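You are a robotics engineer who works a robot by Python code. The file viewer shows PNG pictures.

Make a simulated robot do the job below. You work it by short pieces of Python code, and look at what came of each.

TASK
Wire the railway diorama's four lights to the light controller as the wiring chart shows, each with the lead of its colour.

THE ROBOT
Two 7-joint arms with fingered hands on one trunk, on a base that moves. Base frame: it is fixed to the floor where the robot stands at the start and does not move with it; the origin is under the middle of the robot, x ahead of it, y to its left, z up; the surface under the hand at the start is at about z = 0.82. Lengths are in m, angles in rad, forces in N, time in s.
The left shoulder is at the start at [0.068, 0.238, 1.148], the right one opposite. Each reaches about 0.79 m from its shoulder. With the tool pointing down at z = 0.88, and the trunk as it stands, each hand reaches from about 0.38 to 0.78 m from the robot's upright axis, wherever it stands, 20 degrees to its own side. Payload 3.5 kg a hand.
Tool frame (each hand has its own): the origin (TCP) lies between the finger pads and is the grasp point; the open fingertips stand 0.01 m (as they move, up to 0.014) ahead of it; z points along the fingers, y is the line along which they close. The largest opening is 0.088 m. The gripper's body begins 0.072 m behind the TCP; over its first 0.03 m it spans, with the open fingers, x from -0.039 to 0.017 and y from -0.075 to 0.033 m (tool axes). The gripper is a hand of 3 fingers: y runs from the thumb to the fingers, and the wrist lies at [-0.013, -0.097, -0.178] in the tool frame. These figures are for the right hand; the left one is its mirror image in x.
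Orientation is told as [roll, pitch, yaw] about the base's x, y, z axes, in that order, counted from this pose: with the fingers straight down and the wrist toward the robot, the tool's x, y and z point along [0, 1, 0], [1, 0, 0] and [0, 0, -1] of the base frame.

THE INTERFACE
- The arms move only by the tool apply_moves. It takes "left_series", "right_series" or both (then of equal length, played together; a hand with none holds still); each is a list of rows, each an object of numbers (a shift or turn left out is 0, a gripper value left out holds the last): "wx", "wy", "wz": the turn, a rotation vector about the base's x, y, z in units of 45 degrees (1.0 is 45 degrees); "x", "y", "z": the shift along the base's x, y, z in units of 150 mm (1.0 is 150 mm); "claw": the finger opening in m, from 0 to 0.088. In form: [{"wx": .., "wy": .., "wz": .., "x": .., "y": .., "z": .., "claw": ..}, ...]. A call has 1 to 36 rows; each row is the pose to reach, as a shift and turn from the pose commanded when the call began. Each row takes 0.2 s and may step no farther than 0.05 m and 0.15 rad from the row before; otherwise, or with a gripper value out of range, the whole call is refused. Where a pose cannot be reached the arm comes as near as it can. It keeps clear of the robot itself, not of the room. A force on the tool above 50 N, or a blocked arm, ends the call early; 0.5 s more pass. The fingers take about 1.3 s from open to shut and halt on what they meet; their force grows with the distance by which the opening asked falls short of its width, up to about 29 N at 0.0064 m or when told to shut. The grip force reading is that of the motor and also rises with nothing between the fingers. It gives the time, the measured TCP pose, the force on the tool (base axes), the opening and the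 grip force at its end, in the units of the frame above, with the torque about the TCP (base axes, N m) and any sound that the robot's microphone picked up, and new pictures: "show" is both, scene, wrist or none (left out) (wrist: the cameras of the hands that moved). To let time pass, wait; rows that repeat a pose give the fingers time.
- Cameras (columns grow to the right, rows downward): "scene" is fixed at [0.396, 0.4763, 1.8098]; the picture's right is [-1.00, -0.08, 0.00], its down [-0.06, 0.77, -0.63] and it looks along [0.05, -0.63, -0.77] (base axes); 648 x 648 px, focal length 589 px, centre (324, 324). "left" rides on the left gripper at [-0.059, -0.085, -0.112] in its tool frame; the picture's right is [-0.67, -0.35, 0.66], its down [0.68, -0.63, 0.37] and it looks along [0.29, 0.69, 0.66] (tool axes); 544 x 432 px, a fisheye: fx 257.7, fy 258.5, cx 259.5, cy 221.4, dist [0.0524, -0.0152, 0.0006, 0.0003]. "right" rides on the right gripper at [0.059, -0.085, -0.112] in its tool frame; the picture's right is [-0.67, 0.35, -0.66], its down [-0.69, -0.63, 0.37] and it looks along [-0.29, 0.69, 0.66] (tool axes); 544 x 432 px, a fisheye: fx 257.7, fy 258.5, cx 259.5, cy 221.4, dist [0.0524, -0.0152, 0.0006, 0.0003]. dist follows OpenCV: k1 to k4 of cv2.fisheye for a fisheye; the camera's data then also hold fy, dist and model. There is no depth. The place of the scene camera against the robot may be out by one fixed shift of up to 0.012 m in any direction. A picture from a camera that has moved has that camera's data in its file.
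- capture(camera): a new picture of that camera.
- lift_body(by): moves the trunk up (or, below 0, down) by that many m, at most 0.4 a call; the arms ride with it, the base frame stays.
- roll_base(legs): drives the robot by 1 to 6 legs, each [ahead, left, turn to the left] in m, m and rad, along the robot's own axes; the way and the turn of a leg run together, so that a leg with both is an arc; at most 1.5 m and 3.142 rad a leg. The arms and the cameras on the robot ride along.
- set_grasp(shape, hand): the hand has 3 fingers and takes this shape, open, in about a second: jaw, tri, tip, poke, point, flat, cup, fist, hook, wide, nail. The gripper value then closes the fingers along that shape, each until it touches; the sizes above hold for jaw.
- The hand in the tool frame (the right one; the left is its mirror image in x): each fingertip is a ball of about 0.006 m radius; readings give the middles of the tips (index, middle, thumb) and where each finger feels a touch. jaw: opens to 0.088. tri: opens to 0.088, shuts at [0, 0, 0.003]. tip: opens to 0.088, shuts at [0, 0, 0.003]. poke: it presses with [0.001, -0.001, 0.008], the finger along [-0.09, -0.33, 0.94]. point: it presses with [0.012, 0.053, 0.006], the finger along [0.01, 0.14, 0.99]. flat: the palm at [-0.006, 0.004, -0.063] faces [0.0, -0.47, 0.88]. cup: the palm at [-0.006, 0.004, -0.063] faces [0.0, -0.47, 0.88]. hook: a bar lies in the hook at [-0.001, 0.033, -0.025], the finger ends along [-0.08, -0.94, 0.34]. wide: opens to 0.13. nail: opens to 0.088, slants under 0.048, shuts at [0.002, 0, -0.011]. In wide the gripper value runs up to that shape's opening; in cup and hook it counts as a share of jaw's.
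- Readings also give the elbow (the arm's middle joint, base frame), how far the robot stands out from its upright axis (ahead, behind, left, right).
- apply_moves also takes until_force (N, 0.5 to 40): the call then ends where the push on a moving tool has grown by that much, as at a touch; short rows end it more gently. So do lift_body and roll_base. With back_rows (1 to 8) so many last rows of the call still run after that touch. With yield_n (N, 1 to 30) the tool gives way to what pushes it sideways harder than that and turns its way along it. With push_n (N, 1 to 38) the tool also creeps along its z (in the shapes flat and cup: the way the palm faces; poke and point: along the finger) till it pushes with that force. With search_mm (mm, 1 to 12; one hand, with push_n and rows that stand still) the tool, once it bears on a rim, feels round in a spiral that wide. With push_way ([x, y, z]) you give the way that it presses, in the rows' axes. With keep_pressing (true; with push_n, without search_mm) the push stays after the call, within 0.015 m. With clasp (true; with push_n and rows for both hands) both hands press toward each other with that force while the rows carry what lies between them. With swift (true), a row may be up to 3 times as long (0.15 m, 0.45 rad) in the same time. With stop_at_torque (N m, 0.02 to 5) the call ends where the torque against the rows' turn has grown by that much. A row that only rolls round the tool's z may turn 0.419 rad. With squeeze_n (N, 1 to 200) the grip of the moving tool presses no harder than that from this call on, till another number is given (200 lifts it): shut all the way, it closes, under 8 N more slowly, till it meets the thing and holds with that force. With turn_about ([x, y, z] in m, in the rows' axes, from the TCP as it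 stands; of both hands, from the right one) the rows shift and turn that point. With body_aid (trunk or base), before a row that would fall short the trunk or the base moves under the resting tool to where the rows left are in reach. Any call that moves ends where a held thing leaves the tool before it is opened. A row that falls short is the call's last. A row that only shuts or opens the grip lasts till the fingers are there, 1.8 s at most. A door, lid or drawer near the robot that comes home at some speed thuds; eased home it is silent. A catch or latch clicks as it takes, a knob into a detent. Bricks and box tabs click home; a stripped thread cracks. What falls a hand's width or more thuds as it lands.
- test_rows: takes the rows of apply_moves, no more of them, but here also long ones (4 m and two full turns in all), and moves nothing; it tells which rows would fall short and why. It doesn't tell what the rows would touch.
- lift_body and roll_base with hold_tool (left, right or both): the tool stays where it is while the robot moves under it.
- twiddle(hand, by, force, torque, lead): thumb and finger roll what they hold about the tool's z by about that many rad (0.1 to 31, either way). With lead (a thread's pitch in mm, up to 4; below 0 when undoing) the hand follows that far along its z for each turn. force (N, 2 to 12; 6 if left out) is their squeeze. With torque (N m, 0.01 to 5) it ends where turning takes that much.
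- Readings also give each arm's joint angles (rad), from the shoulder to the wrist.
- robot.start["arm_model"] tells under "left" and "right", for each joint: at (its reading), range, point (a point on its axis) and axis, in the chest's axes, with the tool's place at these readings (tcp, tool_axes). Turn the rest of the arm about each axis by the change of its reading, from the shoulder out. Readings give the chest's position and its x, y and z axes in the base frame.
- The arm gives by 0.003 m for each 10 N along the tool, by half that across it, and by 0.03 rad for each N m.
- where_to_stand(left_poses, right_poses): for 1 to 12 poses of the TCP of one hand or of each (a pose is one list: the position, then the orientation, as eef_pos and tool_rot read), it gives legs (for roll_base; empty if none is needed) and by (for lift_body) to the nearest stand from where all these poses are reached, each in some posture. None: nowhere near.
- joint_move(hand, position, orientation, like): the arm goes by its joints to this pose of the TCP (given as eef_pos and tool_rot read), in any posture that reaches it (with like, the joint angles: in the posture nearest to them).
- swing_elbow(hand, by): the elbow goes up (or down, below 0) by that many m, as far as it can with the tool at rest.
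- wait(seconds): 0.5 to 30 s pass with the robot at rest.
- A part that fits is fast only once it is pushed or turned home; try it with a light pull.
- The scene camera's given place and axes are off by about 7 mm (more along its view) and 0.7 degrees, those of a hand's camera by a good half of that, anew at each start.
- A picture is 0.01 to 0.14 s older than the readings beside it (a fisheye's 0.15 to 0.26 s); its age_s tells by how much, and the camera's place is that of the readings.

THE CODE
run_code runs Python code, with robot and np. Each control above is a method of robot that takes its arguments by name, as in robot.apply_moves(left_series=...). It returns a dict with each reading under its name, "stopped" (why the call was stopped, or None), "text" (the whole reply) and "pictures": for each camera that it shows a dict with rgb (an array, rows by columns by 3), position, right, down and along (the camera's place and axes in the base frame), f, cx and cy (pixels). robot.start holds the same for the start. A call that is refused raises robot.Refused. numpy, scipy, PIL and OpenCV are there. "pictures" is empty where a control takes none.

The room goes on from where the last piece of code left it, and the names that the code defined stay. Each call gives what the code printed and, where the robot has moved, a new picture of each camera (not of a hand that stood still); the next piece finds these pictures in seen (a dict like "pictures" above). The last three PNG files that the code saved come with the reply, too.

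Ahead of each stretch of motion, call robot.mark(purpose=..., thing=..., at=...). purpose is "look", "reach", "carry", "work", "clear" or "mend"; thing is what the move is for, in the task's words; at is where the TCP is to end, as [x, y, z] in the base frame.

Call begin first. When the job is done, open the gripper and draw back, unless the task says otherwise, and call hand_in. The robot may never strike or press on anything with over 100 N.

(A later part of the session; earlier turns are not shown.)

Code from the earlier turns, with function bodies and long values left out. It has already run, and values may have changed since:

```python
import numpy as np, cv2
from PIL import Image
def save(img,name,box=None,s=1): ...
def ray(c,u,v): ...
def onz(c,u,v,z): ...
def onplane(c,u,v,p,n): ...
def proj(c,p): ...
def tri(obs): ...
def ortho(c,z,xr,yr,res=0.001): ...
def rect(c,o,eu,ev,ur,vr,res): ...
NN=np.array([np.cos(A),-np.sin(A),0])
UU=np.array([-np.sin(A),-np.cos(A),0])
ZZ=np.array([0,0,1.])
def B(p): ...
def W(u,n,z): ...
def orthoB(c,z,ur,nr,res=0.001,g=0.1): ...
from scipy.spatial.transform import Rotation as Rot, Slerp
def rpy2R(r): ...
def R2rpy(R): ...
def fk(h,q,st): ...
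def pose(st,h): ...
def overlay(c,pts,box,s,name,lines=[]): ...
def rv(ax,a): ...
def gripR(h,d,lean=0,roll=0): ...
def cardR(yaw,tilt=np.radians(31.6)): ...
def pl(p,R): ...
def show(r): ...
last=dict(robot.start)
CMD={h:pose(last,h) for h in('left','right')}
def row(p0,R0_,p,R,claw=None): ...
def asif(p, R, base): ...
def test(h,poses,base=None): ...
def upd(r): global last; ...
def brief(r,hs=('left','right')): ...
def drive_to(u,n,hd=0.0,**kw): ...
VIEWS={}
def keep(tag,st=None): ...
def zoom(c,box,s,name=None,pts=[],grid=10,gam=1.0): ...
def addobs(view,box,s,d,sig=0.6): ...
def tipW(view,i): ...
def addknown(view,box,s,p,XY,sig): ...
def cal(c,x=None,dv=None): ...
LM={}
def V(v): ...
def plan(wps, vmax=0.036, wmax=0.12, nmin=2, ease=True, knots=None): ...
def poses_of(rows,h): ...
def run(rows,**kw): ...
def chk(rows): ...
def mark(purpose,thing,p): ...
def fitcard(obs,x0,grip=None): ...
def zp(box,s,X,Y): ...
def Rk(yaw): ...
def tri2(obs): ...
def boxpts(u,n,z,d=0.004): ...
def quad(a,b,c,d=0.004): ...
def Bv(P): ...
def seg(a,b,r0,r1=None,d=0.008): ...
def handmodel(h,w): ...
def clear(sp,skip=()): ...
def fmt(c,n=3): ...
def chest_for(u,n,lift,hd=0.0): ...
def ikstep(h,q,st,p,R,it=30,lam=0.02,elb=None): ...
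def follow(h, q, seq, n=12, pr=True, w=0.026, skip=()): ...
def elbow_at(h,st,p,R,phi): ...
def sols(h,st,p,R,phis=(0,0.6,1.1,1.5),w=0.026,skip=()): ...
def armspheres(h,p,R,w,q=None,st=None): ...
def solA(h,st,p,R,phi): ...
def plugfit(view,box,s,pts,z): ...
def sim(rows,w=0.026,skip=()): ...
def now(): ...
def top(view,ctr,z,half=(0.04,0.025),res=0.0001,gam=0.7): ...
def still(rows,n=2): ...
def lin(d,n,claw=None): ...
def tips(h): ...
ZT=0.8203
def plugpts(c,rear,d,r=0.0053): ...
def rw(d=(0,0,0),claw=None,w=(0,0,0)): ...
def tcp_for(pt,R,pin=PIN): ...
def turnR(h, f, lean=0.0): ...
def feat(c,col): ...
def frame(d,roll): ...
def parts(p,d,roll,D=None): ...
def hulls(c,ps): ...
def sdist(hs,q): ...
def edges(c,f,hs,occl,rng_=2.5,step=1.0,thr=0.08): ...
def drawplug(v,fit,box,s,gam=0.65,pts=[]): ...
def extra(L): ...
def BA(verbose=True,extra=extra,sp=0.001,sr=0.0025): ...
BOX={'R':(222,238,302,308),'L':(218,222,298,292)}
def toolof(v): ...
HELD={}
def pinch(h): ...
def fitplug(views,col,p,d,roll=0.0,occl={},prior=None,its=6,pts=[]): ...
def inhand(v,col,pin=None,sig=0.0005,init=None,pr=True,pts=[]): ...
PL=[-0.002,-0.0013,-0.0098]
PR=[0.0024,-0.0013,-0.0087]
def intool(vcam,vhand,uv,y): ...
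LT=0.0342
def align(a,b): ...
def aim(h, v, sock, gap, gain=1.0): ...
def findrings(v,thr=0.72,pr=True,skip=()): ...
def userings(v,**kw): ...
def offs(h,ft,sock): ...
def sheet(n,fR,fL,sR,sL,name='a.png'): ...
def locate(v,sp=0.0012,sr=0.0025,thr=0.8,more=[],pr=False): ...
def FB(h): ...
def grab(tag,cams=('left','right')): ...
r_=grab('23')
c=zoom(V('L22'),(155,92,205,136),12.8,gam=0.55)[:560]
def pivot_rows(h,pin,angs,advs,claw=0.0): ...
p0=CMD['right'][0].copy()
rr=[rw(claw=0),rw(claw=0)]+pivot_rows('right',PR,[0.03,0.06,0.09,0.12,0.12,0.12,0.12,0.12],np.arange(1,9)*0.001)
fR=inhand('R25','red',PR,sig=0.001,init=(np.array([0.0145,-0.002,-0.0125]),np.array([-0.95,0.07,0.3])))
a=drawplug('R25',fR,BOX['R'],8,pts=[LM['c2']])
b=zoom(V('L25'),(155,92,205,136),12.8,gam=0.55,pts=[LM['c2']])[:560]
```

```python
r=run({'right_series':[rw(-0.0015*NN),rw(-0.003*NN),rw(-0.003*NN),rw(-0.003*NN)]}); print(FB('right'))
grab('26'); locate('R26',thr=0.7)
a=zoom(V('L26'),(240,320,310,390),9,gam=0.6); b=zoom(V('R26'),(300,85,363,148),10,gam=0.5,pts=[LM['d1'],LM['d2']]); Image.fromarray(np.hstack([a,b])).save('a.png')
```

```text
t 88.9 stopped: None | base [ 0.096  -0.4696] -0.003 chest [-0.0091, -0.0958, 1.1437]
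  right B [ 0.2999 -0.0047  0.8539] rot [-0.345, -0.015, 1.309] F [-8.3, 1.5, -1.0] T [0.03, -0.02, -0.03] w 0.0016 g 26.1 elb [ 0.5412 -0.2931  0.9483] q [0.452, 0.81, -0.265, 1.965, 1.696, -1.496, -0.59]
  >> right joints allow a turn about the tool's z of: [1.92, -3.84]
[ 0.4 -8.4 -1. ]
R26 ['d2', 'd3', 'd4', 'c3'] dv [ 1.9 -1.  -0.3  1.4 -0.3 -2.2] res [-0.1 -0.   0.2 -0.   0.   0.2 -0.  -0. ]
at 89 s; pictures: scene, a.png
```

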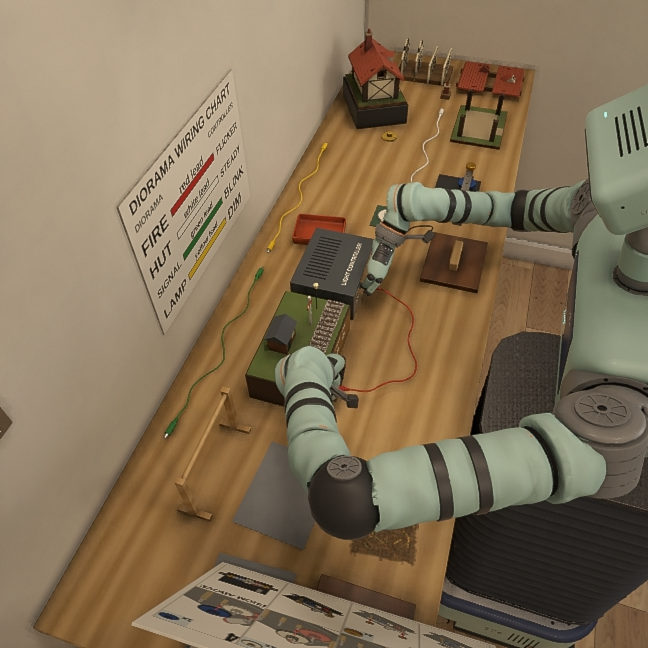

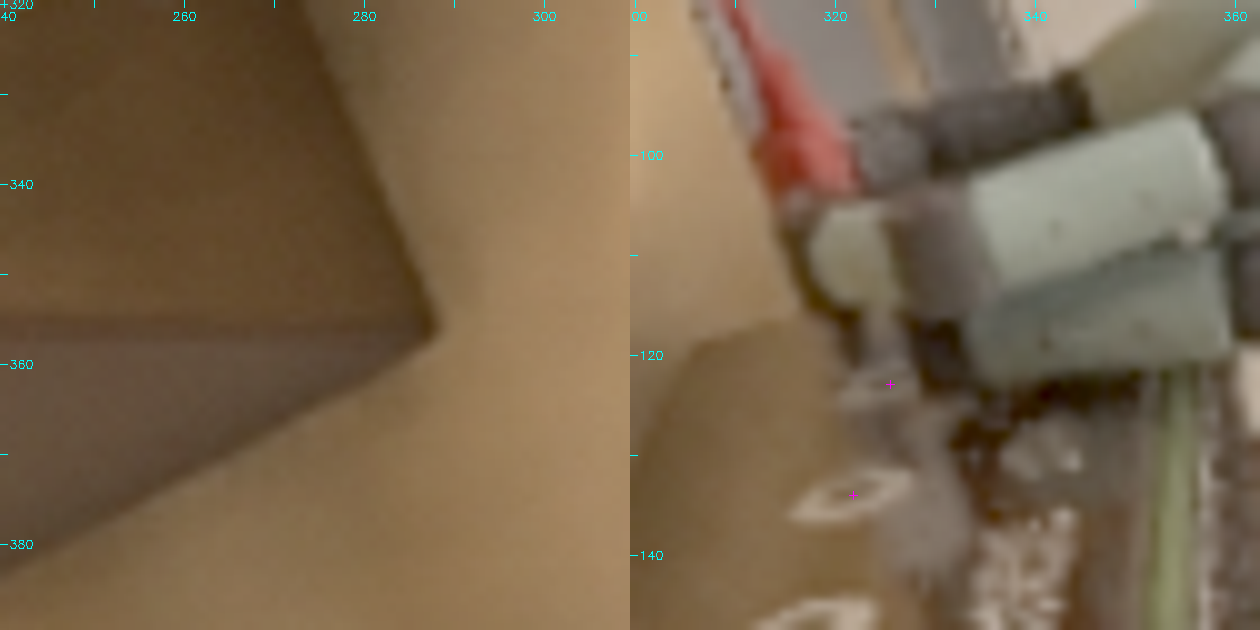

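```python
r=run({'right_series':[rw(-0.002*NN),rw(-0.004*NN),rw(-0.0058*NN),rw(-0.0058*NN),rw(-0.0058*NN),rw(-0.0058*NN)]}); print(FB('right'))
grab('27'); a=zoom(V('R27'),BOX['R'],8,gam=0.6); b=zoom(V('L27'),(155,92,205,136),12.8,gam=0.55)[:560]; Image.fromarray(np.hstack([a,b])).save('a.png')
```

```text
t 90.2 stopped: None | base [ 0.096  -0.4696] -0.003 chest [-0.0063, -0.0974, 1.1445]
  right B [ 0.3009 -0.007   0.8526] rot [-0.348, -0.014, 1.304] F [3.5, -1.8, -2.3] T [0.03, 0.06, -0.09] w 0.0005 g 26.0 elb [ 0.5384 -0.2996  0.9464] q [0.438, 0.819, -0.26, 1.986, 1.693, -1.491, -0.581]
  >> right joints allow a turn about the tool's z of: [1.92, -3.665]
[ 0.9  3.8 -2.3]
at 90 s; pictures: scene, a.png
```

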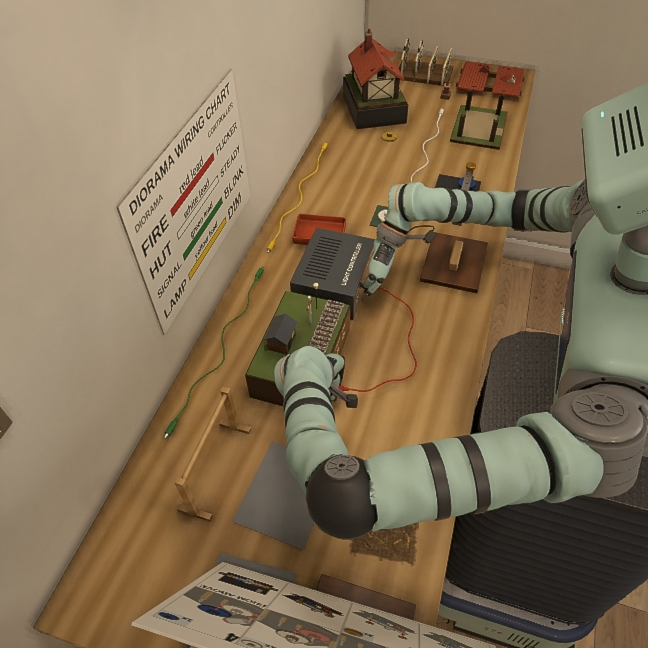

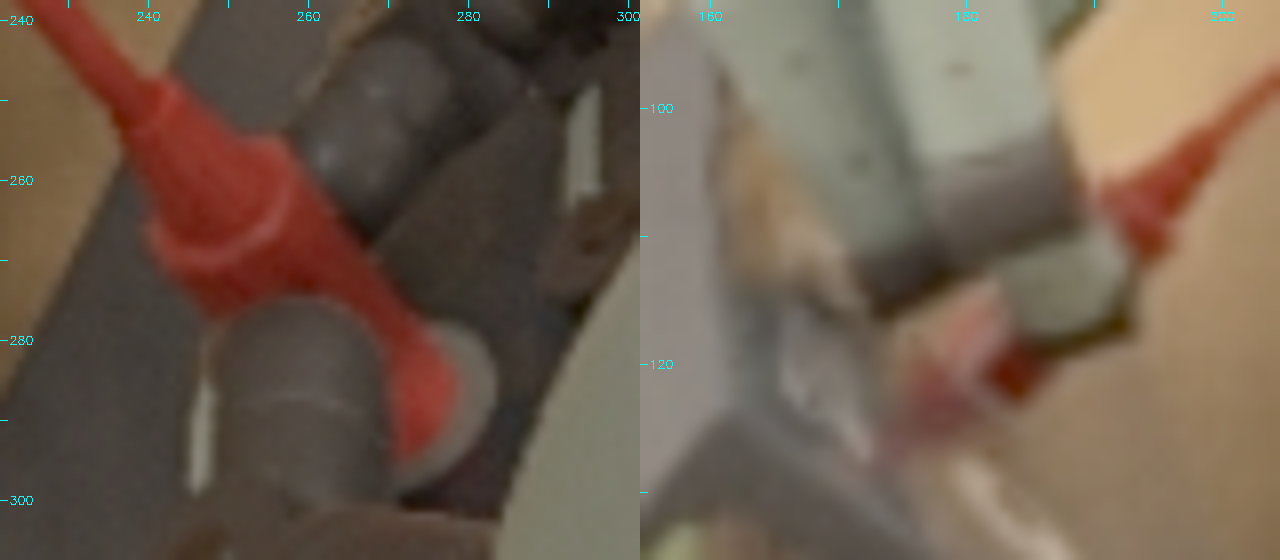

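```python
mark('clear','red lead',CMD['right'][0])
r=run({'right_series':[rw(0.001*NN-0.001*ZZ,0.021)]}); print(FB('right')); tips('right')
grab('28'); locate('R28',thr=0.7)
a=zoom(V('L28'),(240,320,310,390),9,gam=0.6); b=zoom(V('R28'),(300,85,363,148),10,gam=0.5,pts=[LM['d1'],LM['d2']]); Image.fromarray(np.hstack([a,b])).save('a.png')
```

```text
t 90.9 stopped: None | base [ 0.0961 -0.4697] -0.003 chest [-0.0082, -0.0962, 1.1447]
  right B [ 0.3002 -0.0078  0.8534] rot [-0.347, -0.014, 1.307] F [-0.1, -1.2, 0.8] T [0.0, -0.01, -0.01] w 0.0039 g 0.0 elb [ 0.5416 -0.2965  0.947 ] q [0.442, 0.817, -0.262, 1.983, 1.695, -1.491, -0.583]
  >> right joints allow a turn about the tool's z of: [1.92, -3.665]
[1.2 0.2 0.8]
   right tips [[0.002, 0.0088, -0.0086], [-0.0075, -0.0022, -0.051], [-0.0001, -0.0128, -0.0112]] touch [None, None, [0.0014, -0.008, -0.0079]]
R28 ['d2', 'd3', 'd4', 'c3'] dv [ 1.2  1.  -0.8 -0.1  0.1 -2.4] res [-0.4  0.1  0.2 -0.1  0.1  0.1 -0.  -0.1]
at 91 s; pictures: scene, right, a.png
```

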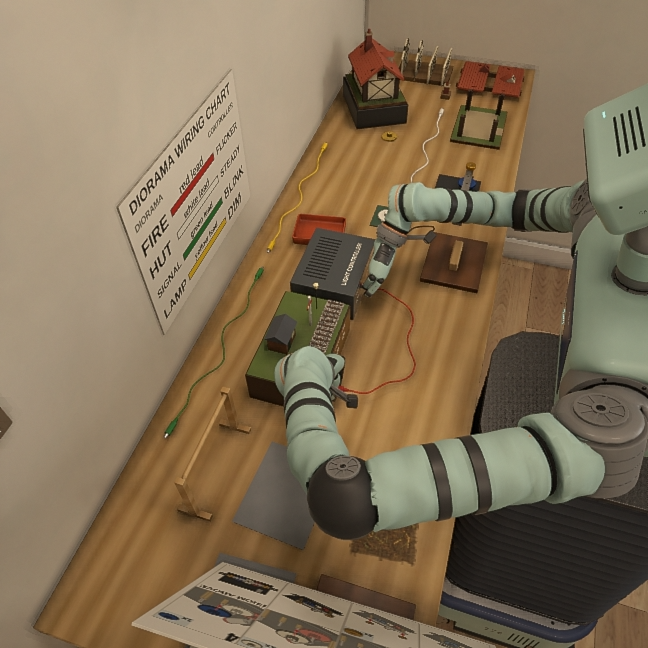

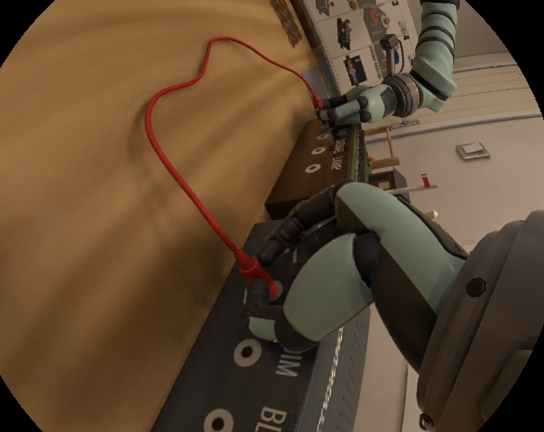

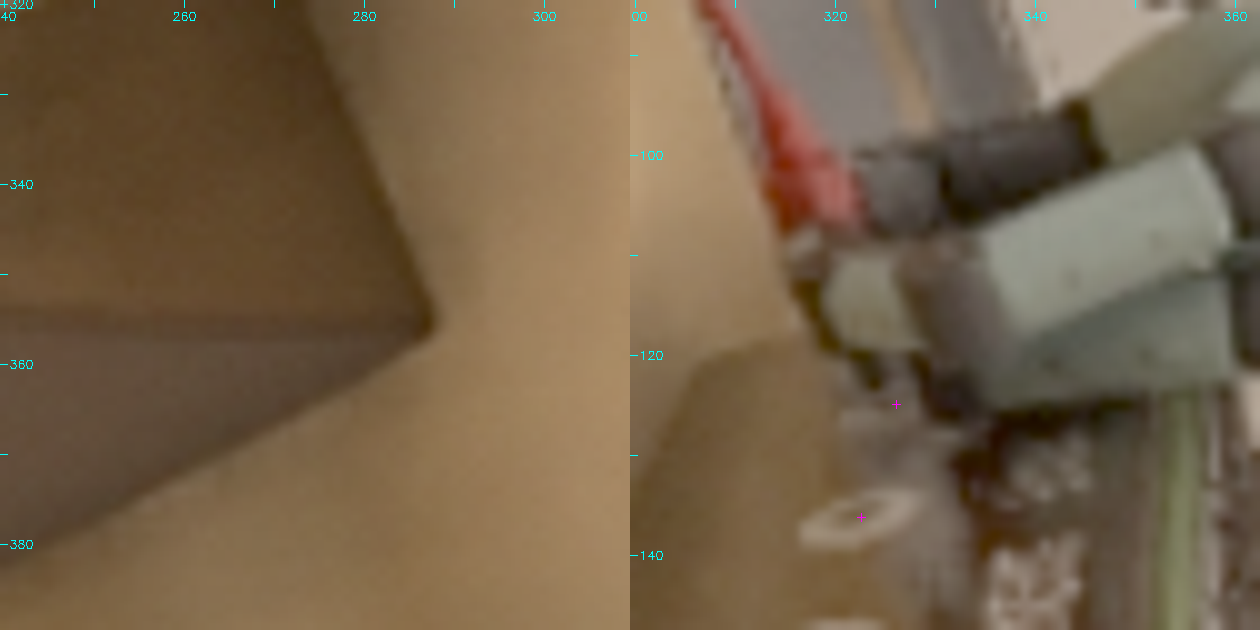

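```python
locate('L28',more=[(LM['dBFL'],np.array(zp((240,320),9,436,333)),0.3)],thr=0.75)
fL=inhand('L28','red',PL,sig=0.001,pts=[('R28',-0.0103,zp((300,85),10,137,92),0.4)]); offs('left',fL,'d1'); print(FB('left')); tips('left'); print(B(CMD['left'][0]),last['right_width'])
a=drawplug('L28',fL,BOX['L'],8,pts=[LM['d1']]); b=drawplug('R28',fL,(298,88,348,132),12.8,gam=0.5,pts=[LM['d1']])[:560]
Image.fromarray(np.hstack([a,b])).save('a.png')
```

```text
L28 ['d4', 'c1'] dv [-0.2  0.7 -1.1 -3.5  1.3  1.8] res [-0.   1.1 -0.1 -0.3  0.1 -0.1]
L28 rear [-14.7   0.4  -9.2] dir [ 0.992 -0.082 -0.092] tip [ 19.2  -2.4 -12.3] roll 0.07 rms 0.61 n 130 | B dir [-0.115  0.993  0.013] B tip [0.0292 0.0019 0.8585]
left tip - socket (u,n,z) mm [-4.5 -2.5 -0.9] dir [-0.115  0.013]
[-0.3 -0.5  0.4]
   left tips [[-0.0031, 0.0069, -0.0106], [0.0082, -0.0018, -0.0493], [-0.0031, -0.0118, -0.0122]] touch [[-0.002, 0.0043, -0.0091], None, [-0.0031, -0.0066, -0.0101]]
[ 0.033  -0.0178  0.8489] 0.0039
at 91 s; pictures: a.png
```

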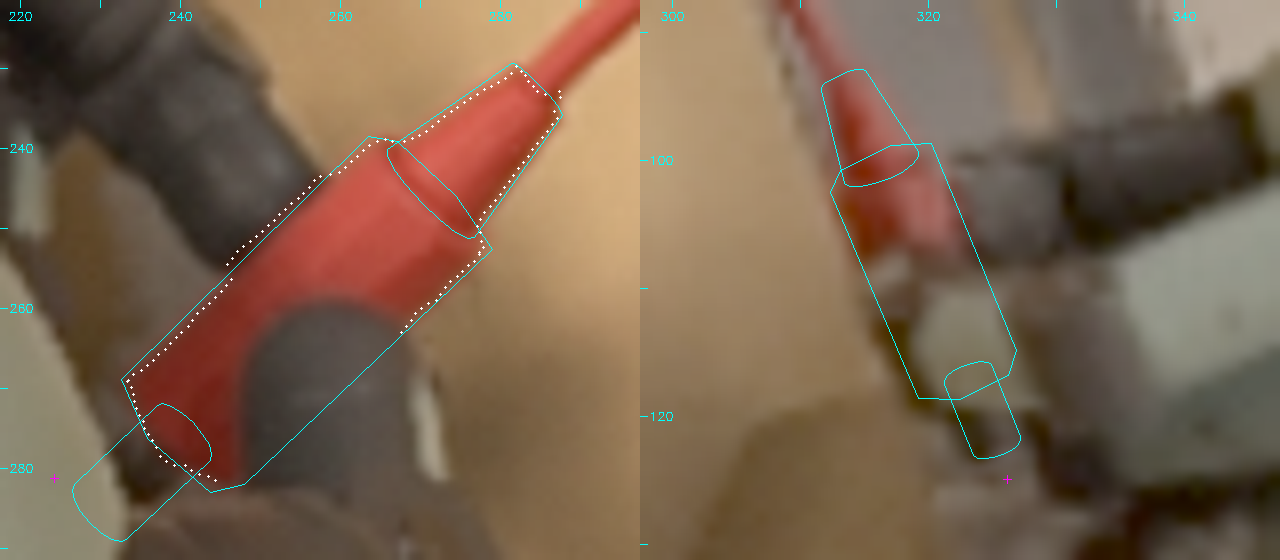

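```python
def aim(h,v,sock,gap,up=0.0,gain=1.0):
    tp,R=toolof(v); pt,dt=HELD[h]; dt=dt/np.linalg.norm(dt)
    dR=Rot.from_rotvec(gain*Rot.from_matrix(align(R@dt,NN+up*ZZ)).as_rotvec()).as_matrix(); R2=dR@R
    p2=LM[sock]-gap*NN-R2@(pt+LT*dt)
    return CMD[h][0]+(p2-tp),dR@CMD[h][1]
pL,RL=aim('left','L28','d1',0.003,up=0.09,gain=0.9); print(B(pL),R2rpy(RL))
mark('work','red lead into FIRE',pL+0.014*NN)
rows=still(plan({'left':[(pL,RL,None)]},vmax=0.003,wmax=0.04),2); r=run(rows); tips('left')
grab('29'); locate('R29',thr=0.7)
zoom(V('L29'),(150,90,330,390),4,'a.png',gam=0.6,pts=[LM['dBFL']])
```

```text
[ 0.0353 -0.0177  0.8484] [-0.0107  0.0137 -1.8747]
t 92.8 stopped: None | base [ 0.096  -0.4696] -0.003 chest [-0.008, -0.0964, 1.1447]
  left B [ 0.0361 -0.018   0.8481] rot [-0.013, 0.013, -1.871] F [-0.3, 0.1, -0.2] T [0.0, 0.01, -0.01] w 0.0062 g 6.2 elb [-0.2844 -0.1313  1.1487] q [1.522, 0.916, -1.635, 1.742, 2.196, -0.745, -0.609]
  >> left joints allow a turn about the tool's z of: [3.84, -0.175]
   left tips [[-0.003, 0.0078, -0.0103], [0.0082, -0.0018, -0.0493], [-0.0028, -0.0118, -0.0109]] touch [[-0.0033, 0.0036, -0.0108], None, [-0.0032, -0.0067, -0.0101]]
R29 ['d2', 'd3', 'd4'] dv [ 0.5 -0.4 -0.3 -0.7  0.2 -0.2] res [-0.1 -0.   0.   0.   0.1  0. ]
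at 93 s; pictures: scene, left, a.png
```

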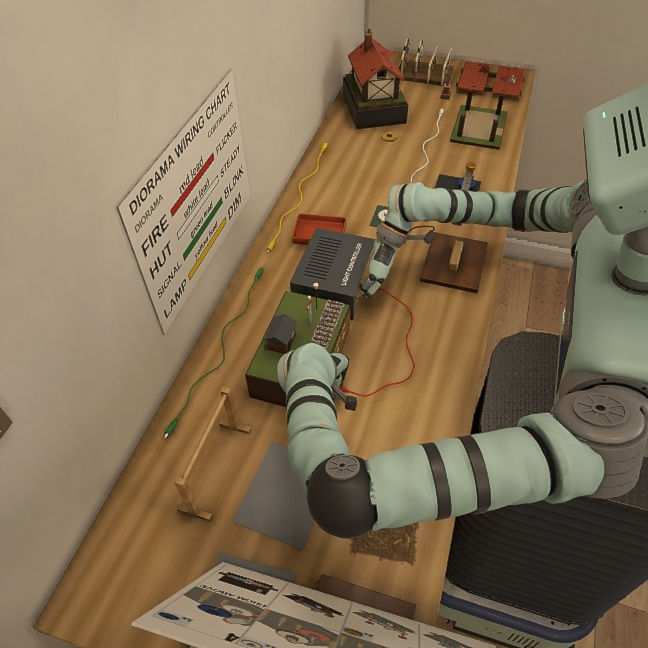

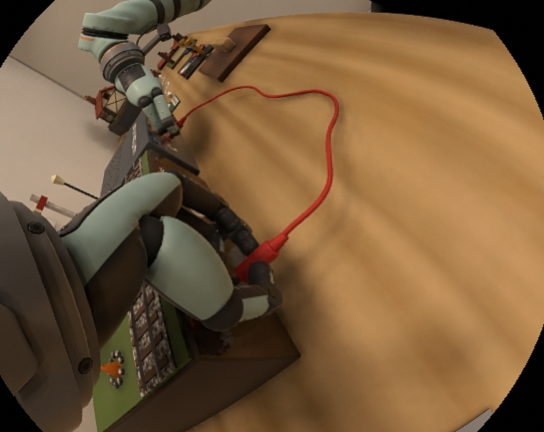

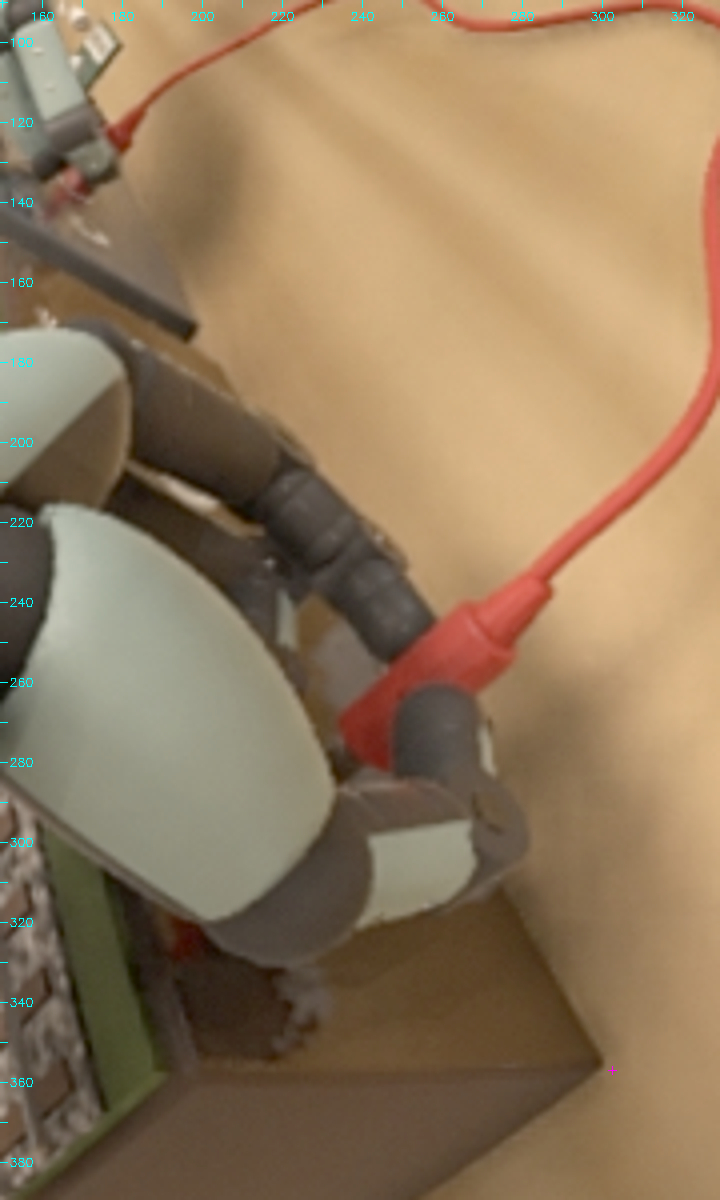

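```python
ims=[]
for v in('L20','L21','L29'):
    u,w=proj(V(v),LM['dTFL']); bx=(int(u)-20,int(w)-20,int(u)+20,int(w)+20); u2,w2=proj(V(v),LM['dBFL']); bx2=(int(u2)-20,int(w2)-20,int(u2)+20,int(w2)+20); print(v,bx,bx2)
    ims.append(np.vstack([zoom(V(v),bx,10,gam=0.6,pts=[LM['dTFL']]),zoom(V(v),bx2,10,gam=0.6,pts=[LM['dBFL']])]))
Image.fromarray(np.hstack(ims)).save('a.png')
a=zoom(V('L29'),(150,120,213,183),10,gam=0.6,pts=[LM[k] for k in('c1','c2','cBFL')]); b=zoom(V('R29'),(300,85,363,148),10,gam=0.5,pts=[LM['d1'],LM['d2']]); Image.fromarray(np.hstack([a,b])).save('b.png')
```

```text
L20 (159, 364, 199, 404) (244, 358, 284, 398)
L21 (155, 343, 195, 383) (266, 341, 306, 381)
L29 (172, 341, 212, 381) (282, 337, 322, 377)
at 93 s; pictures: a.png, b.png
```

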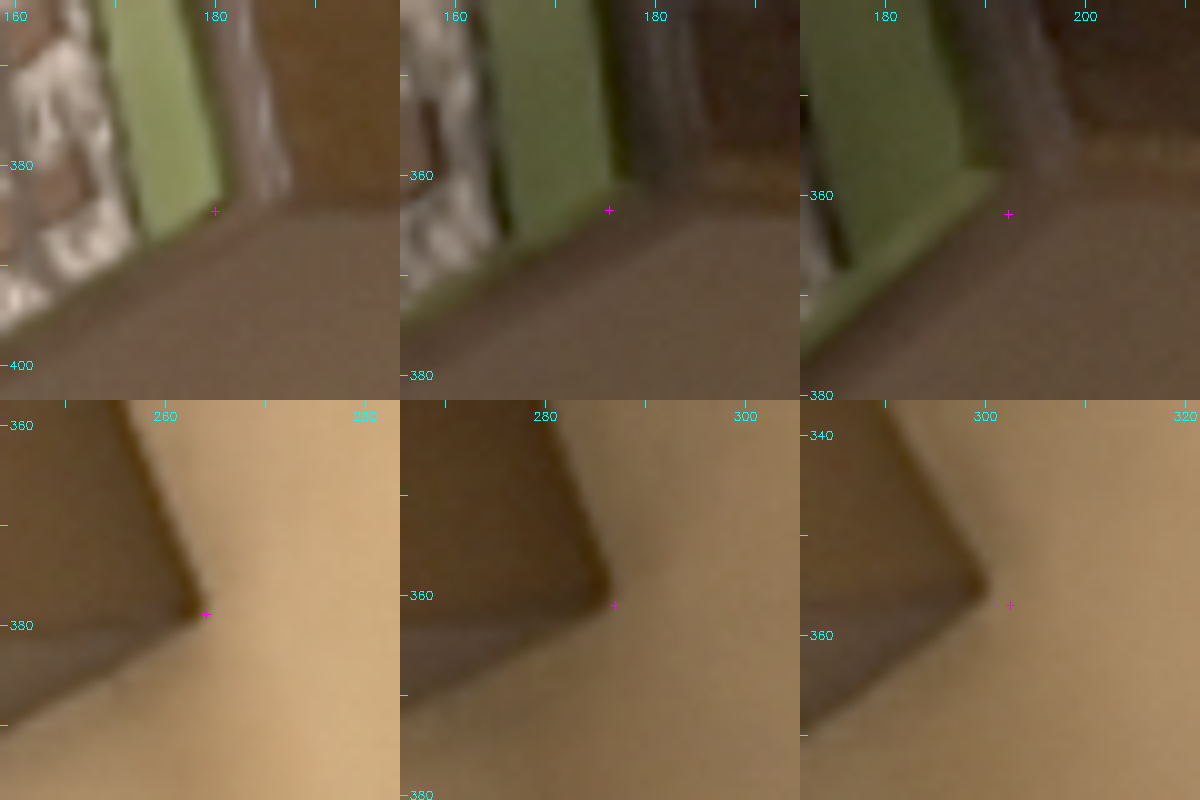

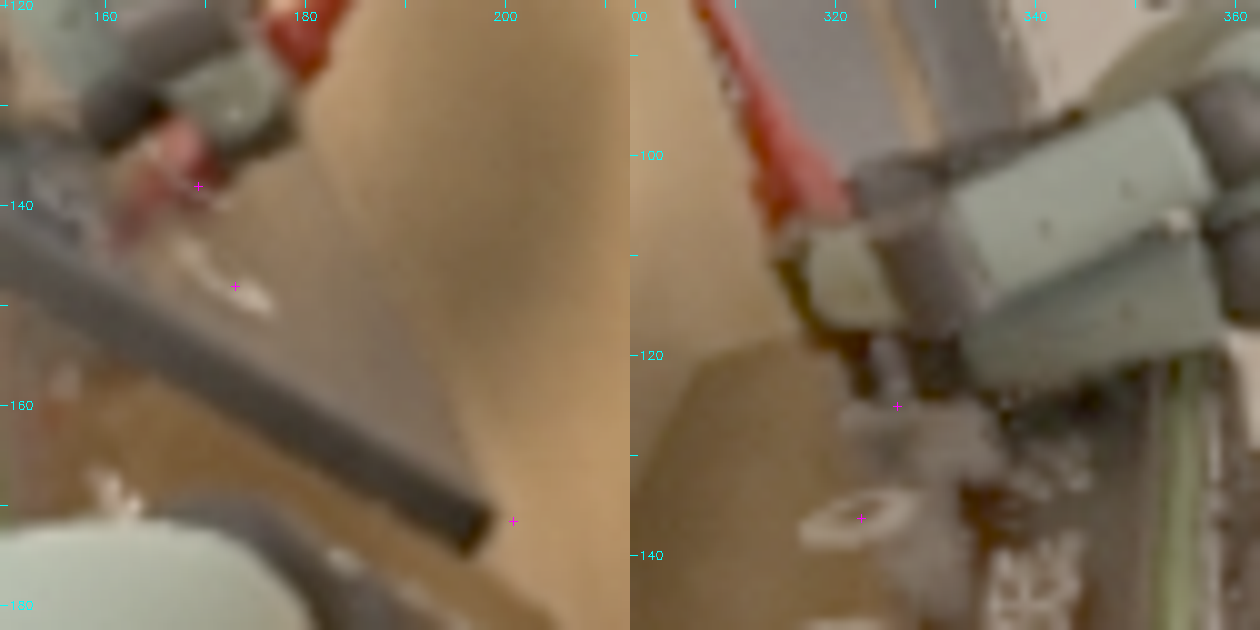

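```python
LM['dG']=onz(V('L21'),*zp((155,343),10,213,183),0.9015); LM['dB']=onz(V('L21'),*zp((266,341),10,212,203),ZT+0.0003); print(B(LM['dG']),B(LM['dB']),proj(V('L20'),LM['dG']),zp((159,364),10,222,193))
locate('L29',more=[(LM['dB'],np.array(zp((282,337),10,190,188)),0.3),(LM['dG'],np.array(zp((172,341),10,165,168)),0.4),(LM['c1'],np.array(zp((150,120),10,226,281)),0.4),(LM['cBFL'],np.array(zp((150,120),10,497,518)),0.7)],thr=0.9)
fL=inhand('L29','red',np.array(PL)+[-0.001,0,0],sig=0.001,pts=[('R29',-0.0103,zp((300,85),10,128,112),0.5),('R29',LT,zp((300,85),10,255,398),0.8)]); offs('left',fL,'d1')
a=drawplug('L29',fL,BOX['L'],8,pts=[LM['d1']]); b=drawplug('R29',fL,(298,88,348,132),12.8,gam=0.5,pts=[LM['d1']])[:560]
Image.fromarray(np.hstack([a,b])).save('a.png')
```

```text
[-0.013   0.0031  0.9015] [-0.0131  0.005   0.8206] [180.2943 382.8236] (180.7, 382.8)
L29 [] dv [ 0.1  0.2 -2.1 -1.7 -2.5 -0.6] res [-0.1  1.1  0.2 -0.2 -0.2 -0.1  0.1 -0.1]
L29 rear [-14.   -1.3  -9.7] dir [ 0.999 -0.011 -0.039] tip [ 20.2  -1.7 -11. ] roll 0.06 rms 0.65 n 125 | B dir [0.058 0.998 0.029] B tip [0.0357 0.0024 0.8568]
left tip - socket (u,n,z) mm [ 2.  -2.  -2.6] dir [0.058 0.029]
at 93 s; pictures: a.png
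```

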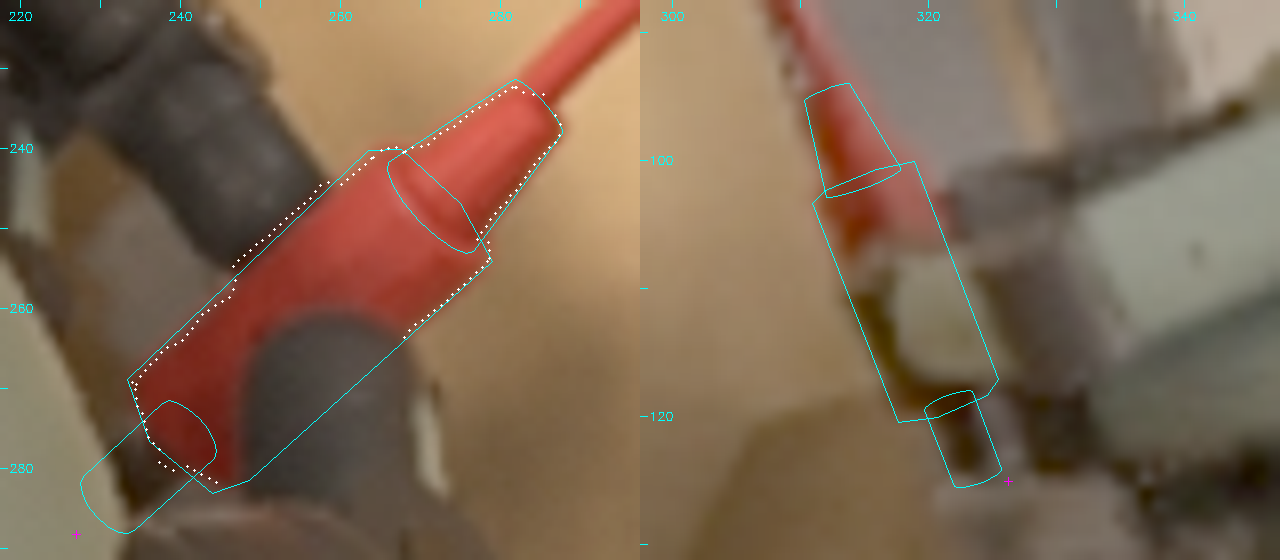

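```python
c0=-0.0007*UU+0.0013*ZZ
rr=[rw(c0)]+[rw(c0+NN*0.001*i) for i in range(1,7)]
p0=CMD['left'][0].copy()
r=run({'left_series':still({'a':rr},2)['a']},until_force=4); tips('left'); print('moved',B(CMD['left'][0])-B(p0),FB('left'))
grab('30'); locate('R30',thr=0.7)
a=zoom(V('L30'),BOX['L'],8,gam=0.5); b=zoom(V('R30'),(298,88,348,132),12.8,gam=0.5,pts=[LM['d1']])[:560]; c=zoom(V('L30'),(270,325,340,395),8,gam=0.6)
Image.fromarray(np.hstack([a,b,c])).save('a.png')
```

```text
t 95.3 stopped: stopped in row 9 (left hand): the force on the tool changed by as much as was asked; the commanded pose now lies on the row's line, as far along as the tool got | base [ 0.096  -0.4696] -0.003 chest [-0.0082, -0.0965, 1.1447]
  left B [ 0.0353 -0.0141  0.8499] rot [-0.013, 0.013, -1.871] F [-1.6, 0.3, -0.5] T [-0.01, 0.01, 0.02] w 0.0061 g 14.3 elb [-0.2849 -0.1319  1.1462] q [1.517, 0.913, -1.625, 1.724, 2.208, -0.759, -0.621]
  >> left joints allow a turn about the tool's z of: [3.84, -0.349]
  >> stopped in row 9 (left hand): the force on the tool changed by as much as was asked; the commanded pose now lies on the row's line, as far along as the tool got
   left tips [[-0.0032, 0.0071, -0.011], [0.0082, -0.0018, -0.0493], [-0.0034, -0.0114, -0.0116]] touch [[-0.0014, 0.0044, -0.0083], None, [-0.0022, -0.0074, -0.0087]]
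moved [-0.0008  0.0039  0.0018] [ 0.1 -1.6 -0.5]
R30 ['d2', 'd3', 'd4'] dv [ 0.8 -0.4 -0.4 -1.1  0.3 -0.7] res [-0.4  0.1  0.2 -0.   0.  -0. ]
at 95 s; pictures: scene, left, a.png
```

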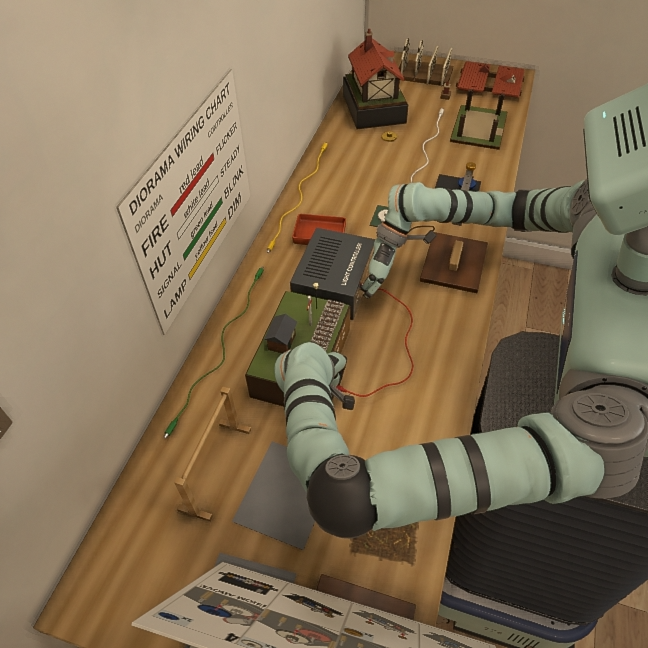

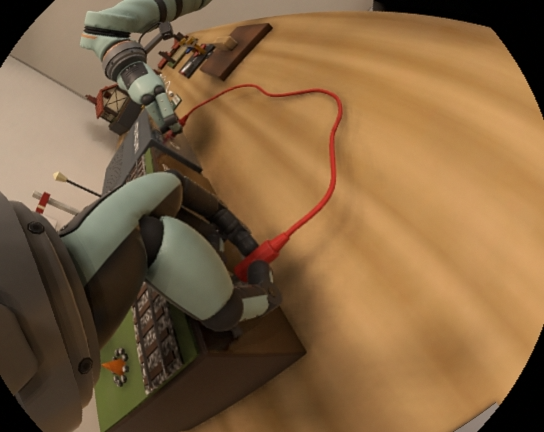

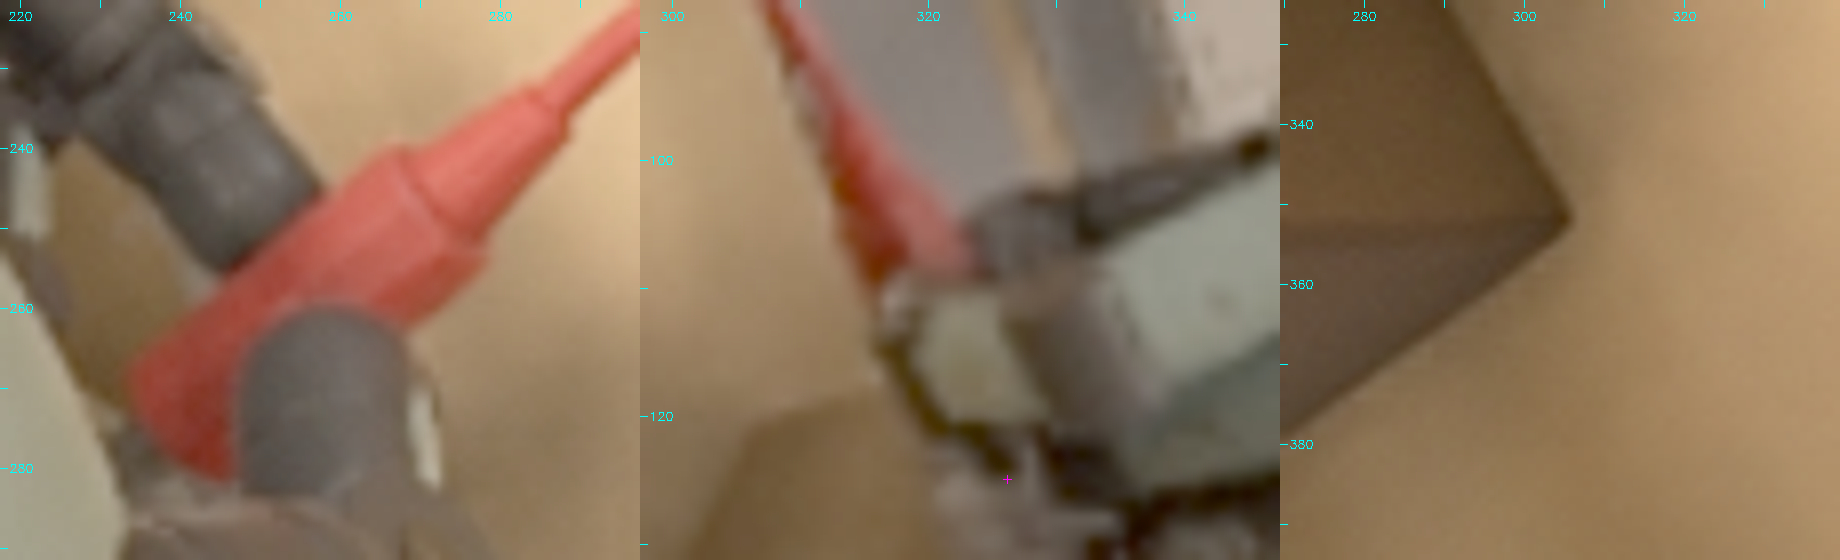

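```python
zoom(V('L30'),(150,120,213,183),10,'b.png',gam=0.6,pts=[LM[k] for k in('c1','c2','cBFL')])
locate('L30',more=[(LM['dB'],np.array(zp((270,325),8,1574-1280,222)),0.3)],thr=0.75)
fL=inhand('L30','red',np.array(PL)+[-0.0005,0,0.0005],sig=0.001); offs('left',fL,'d1')
def ringpts(k,r=0.009): return [LM[k]+r*(np.cos(a)*UU+np.sin(a)*ZZ) for a in np.linspace(0,6.28,14)]
a=drawplug('L30',fL,BOX['L'],8,pts=[LM['d1']]+ringpts('d1'),gam=0.5); b=drawplug('R30',fL,(298,92,348,136),12.8,gam=0.5,pts=[LM['d1']])[:560]
Image.fromarray(np.hstack([a,b])).save('a.png')
```

```text
L30 ['c1'] dv [-0.5 -1.1 -0.5  0.7 -0.1 -0.3] res [ 0.  0. -0. -0.]
L30 rear [-13.8  -2.1  -7.7] dir [ 0.994 -0.003 -0.108] tip [ 20.2  -2.2 -11.4] roll 0.72 rms 0.51 n 128 | B dir [0.067 0.993 0.095] B tip [0.0358 0.0061 0.8606]
left tip - socket (u,n,z) mm [2.  1.7 1.2] dir [0.067 0.095]
at 95 s; pictures: b.png, a.png
```

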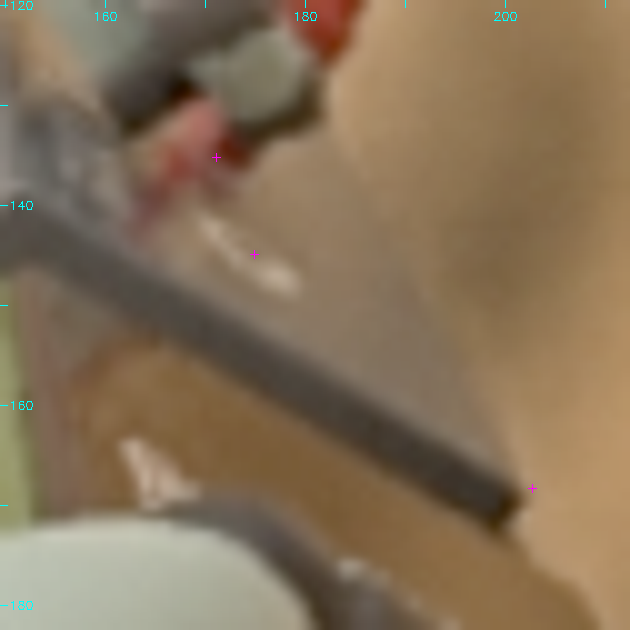

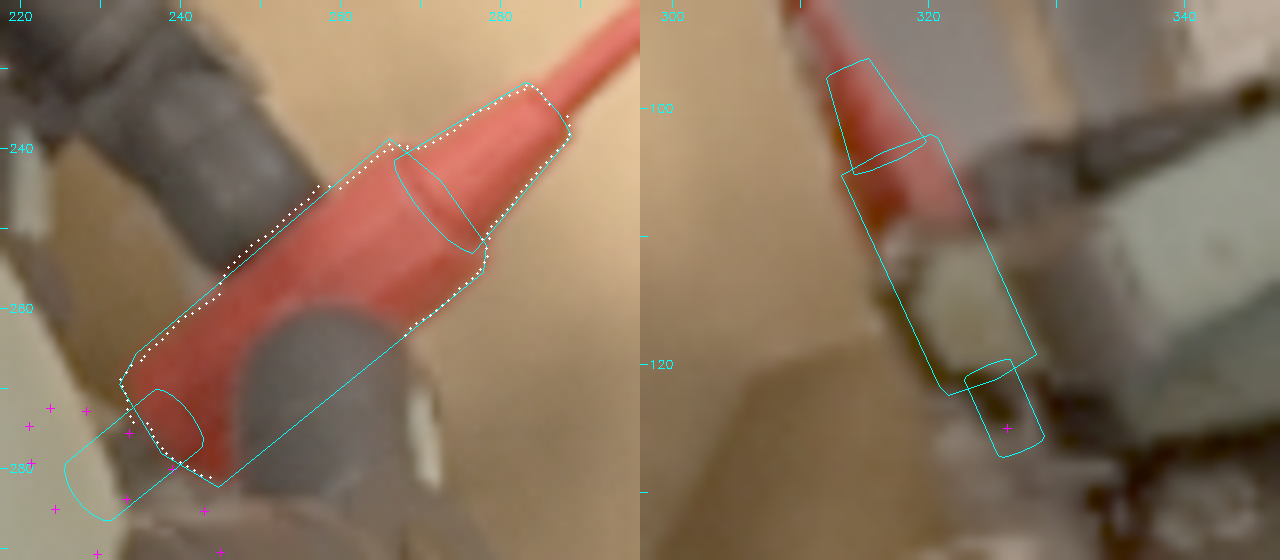

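```python
def addshift(rr,d,ramp=2):
    for i,x in enumerate(rr):
        f=min(1,(i+1)/ramp); x['x']+=float(d[0]*f/.15); x['y']+=float(d[1]*f/.15); x['z']+=float(d[2]*f/.15)
    return rr
p0=CMD['left'][0].copy()
rr=addshift(pivot_rows('left',PL,[0,0,0.03,0.06,0.09,0.12,0.12,0.12],[0,0.0005,0.001,0.002,0.003,0.0035,0.0035,0.0035]),-0.0015*UU-0.001*ZZ)
r=run({'left_series':rr},until_force=7); tips('left'); print('moved',B(CMD['left'][0])-B(p0),FB('left'))
grab('31'); locate('R31',thr=0.7)
a=zoom(V('L31'),BOX['L'],8,gam=0.5); b=zoom(V('R31'),(298,92,348,136),12.8,gam=0.5,pts=[LM['d1']])[:560]; c=zoom(V('L31'),(270,315,340,385),8,gam=0.6)
Image.fromarray(np.hstack([a,b,c])).save('a.png')
```

```text
t 97.5 stopped: stopped in row 8 (left hand): the force on the tool changed by as much as was asked; the commanded pose now lies on the row's line, as far along as the tool got | base [ 0.096  -0.4696] -0.003 chest [-0.0078, -0.0957, 1.1442]
  left B [ 0.0356 -0.0118  0.8481] rot [0.101, 0.017, -1.871] F [-3.8, 0.4, 0.3] T [-0.05, -0.04, -0.03] w 0.0063 g 14.4 elb [-0.2893 -0.1331  1.1537] q [1.536, 0.939, -1.663, 1.801, 2.011, -0.635, -0.564]
  >> left joints allow a turn about the tool's z of: [3.84, -0.175]
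  >> stopped in row 8 (left hand): the force on the tool changed by as much as was asked; the commanded pose now lies on the row's line, as far along as the tool got
   left tips [[-0.0029, 0.0072, -0.0115], [0.0082, -0.0018, -0.0493], [-0.0034, -0.0114, -0.0116]] touch [[-0.0023, 0.0041, -0.0087], None, [-0.002, -0.0068, -0.0105]]
moved [ 0.0003  0.0022 -0.0018] [ 0.5 -3.8  0.3]
R31 ['d2', 'd3', 'd4'] dv [ 0.8 -0.3 -0.4 -1.3  0.3 -0.9] res [-0.6  0.2  0.2 -0.1  0.  -0. ]
at 97 s; pictures: scene, left, a.png
```

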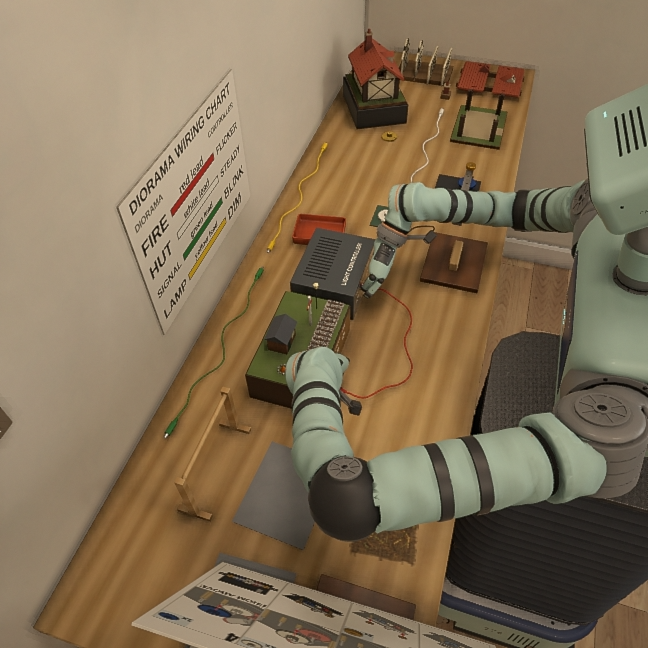

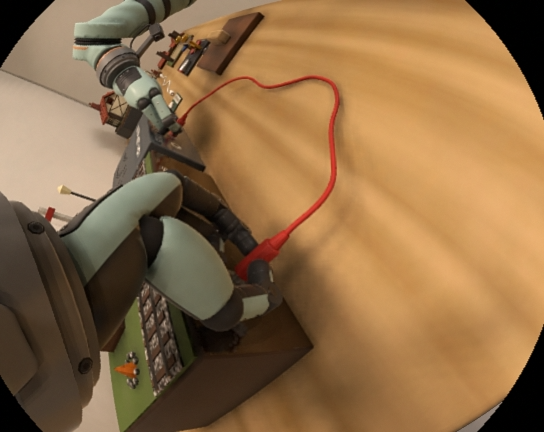

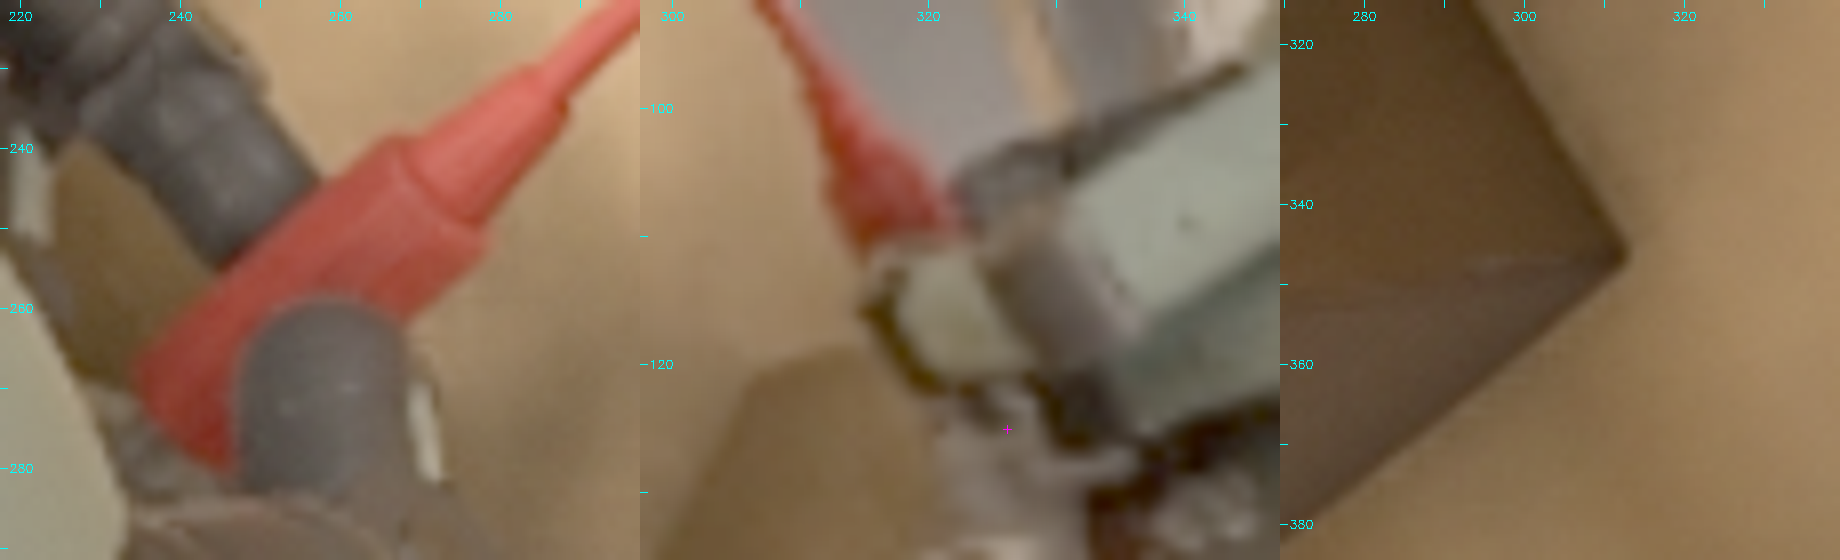

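```python
c=V('L31'); u,w=proj(c,LM['dG']); bx=(int(u)-20,int(w)-20,int(u)+20,int(w)+20); print(bx)
locate('L31',more=[(LM['dB'],np.array(zp((270,315),8,1631-1280,259)),0.3)],thr=0.7)
fL=inhand('L31','red',np.array(PL)+[-0.0005,0,0.0003],sig=0.001,pts=[('R31',-0.0103,zp((298,92),12.8,833-640,100),0.5)]); offs('left',fL,'d1')
a=drawplug('L31',fL,(220,250,260,290),14,pts=[LM['d1']]+ringpts('d1'),gam=0.45); b=drawplug('R31',fL,(298,92,348,136),12.8,gam=0.5,pts=[LM['d1']])[:560]
Image.fromarray(np.hstack([a,b,zoom(V('L31'),(220,250,260,290),14,gam=0.45)])).save('a.png')
zoom(V('L31'),bx,10,'b.png',pts=[LM['dG']],gam=0.6)
```

```text
(175, 329, 215, 369)
L31 ['c1'] dv [-1.1 -1.7 -1.   1.2 -0.2 -0.7] res [ 0.1  0.  -0.  -0. ]
L31 rear [-13.7  -2.4  -8.5] dir [ 0.997  0.002 -0.08 ] tip [ 20.4  -2.3 -11.2] roll 0.70 rms 0.60 n 127 | B dir [0.073 0.981 0.179] B tip [0.0367 0.0067 0.8604]
left tip - socket (u,n,z) mm [2.9 2.3 1. ] dir [0.073 0.179]
at 97 s; pictures: a.png, b.png
```

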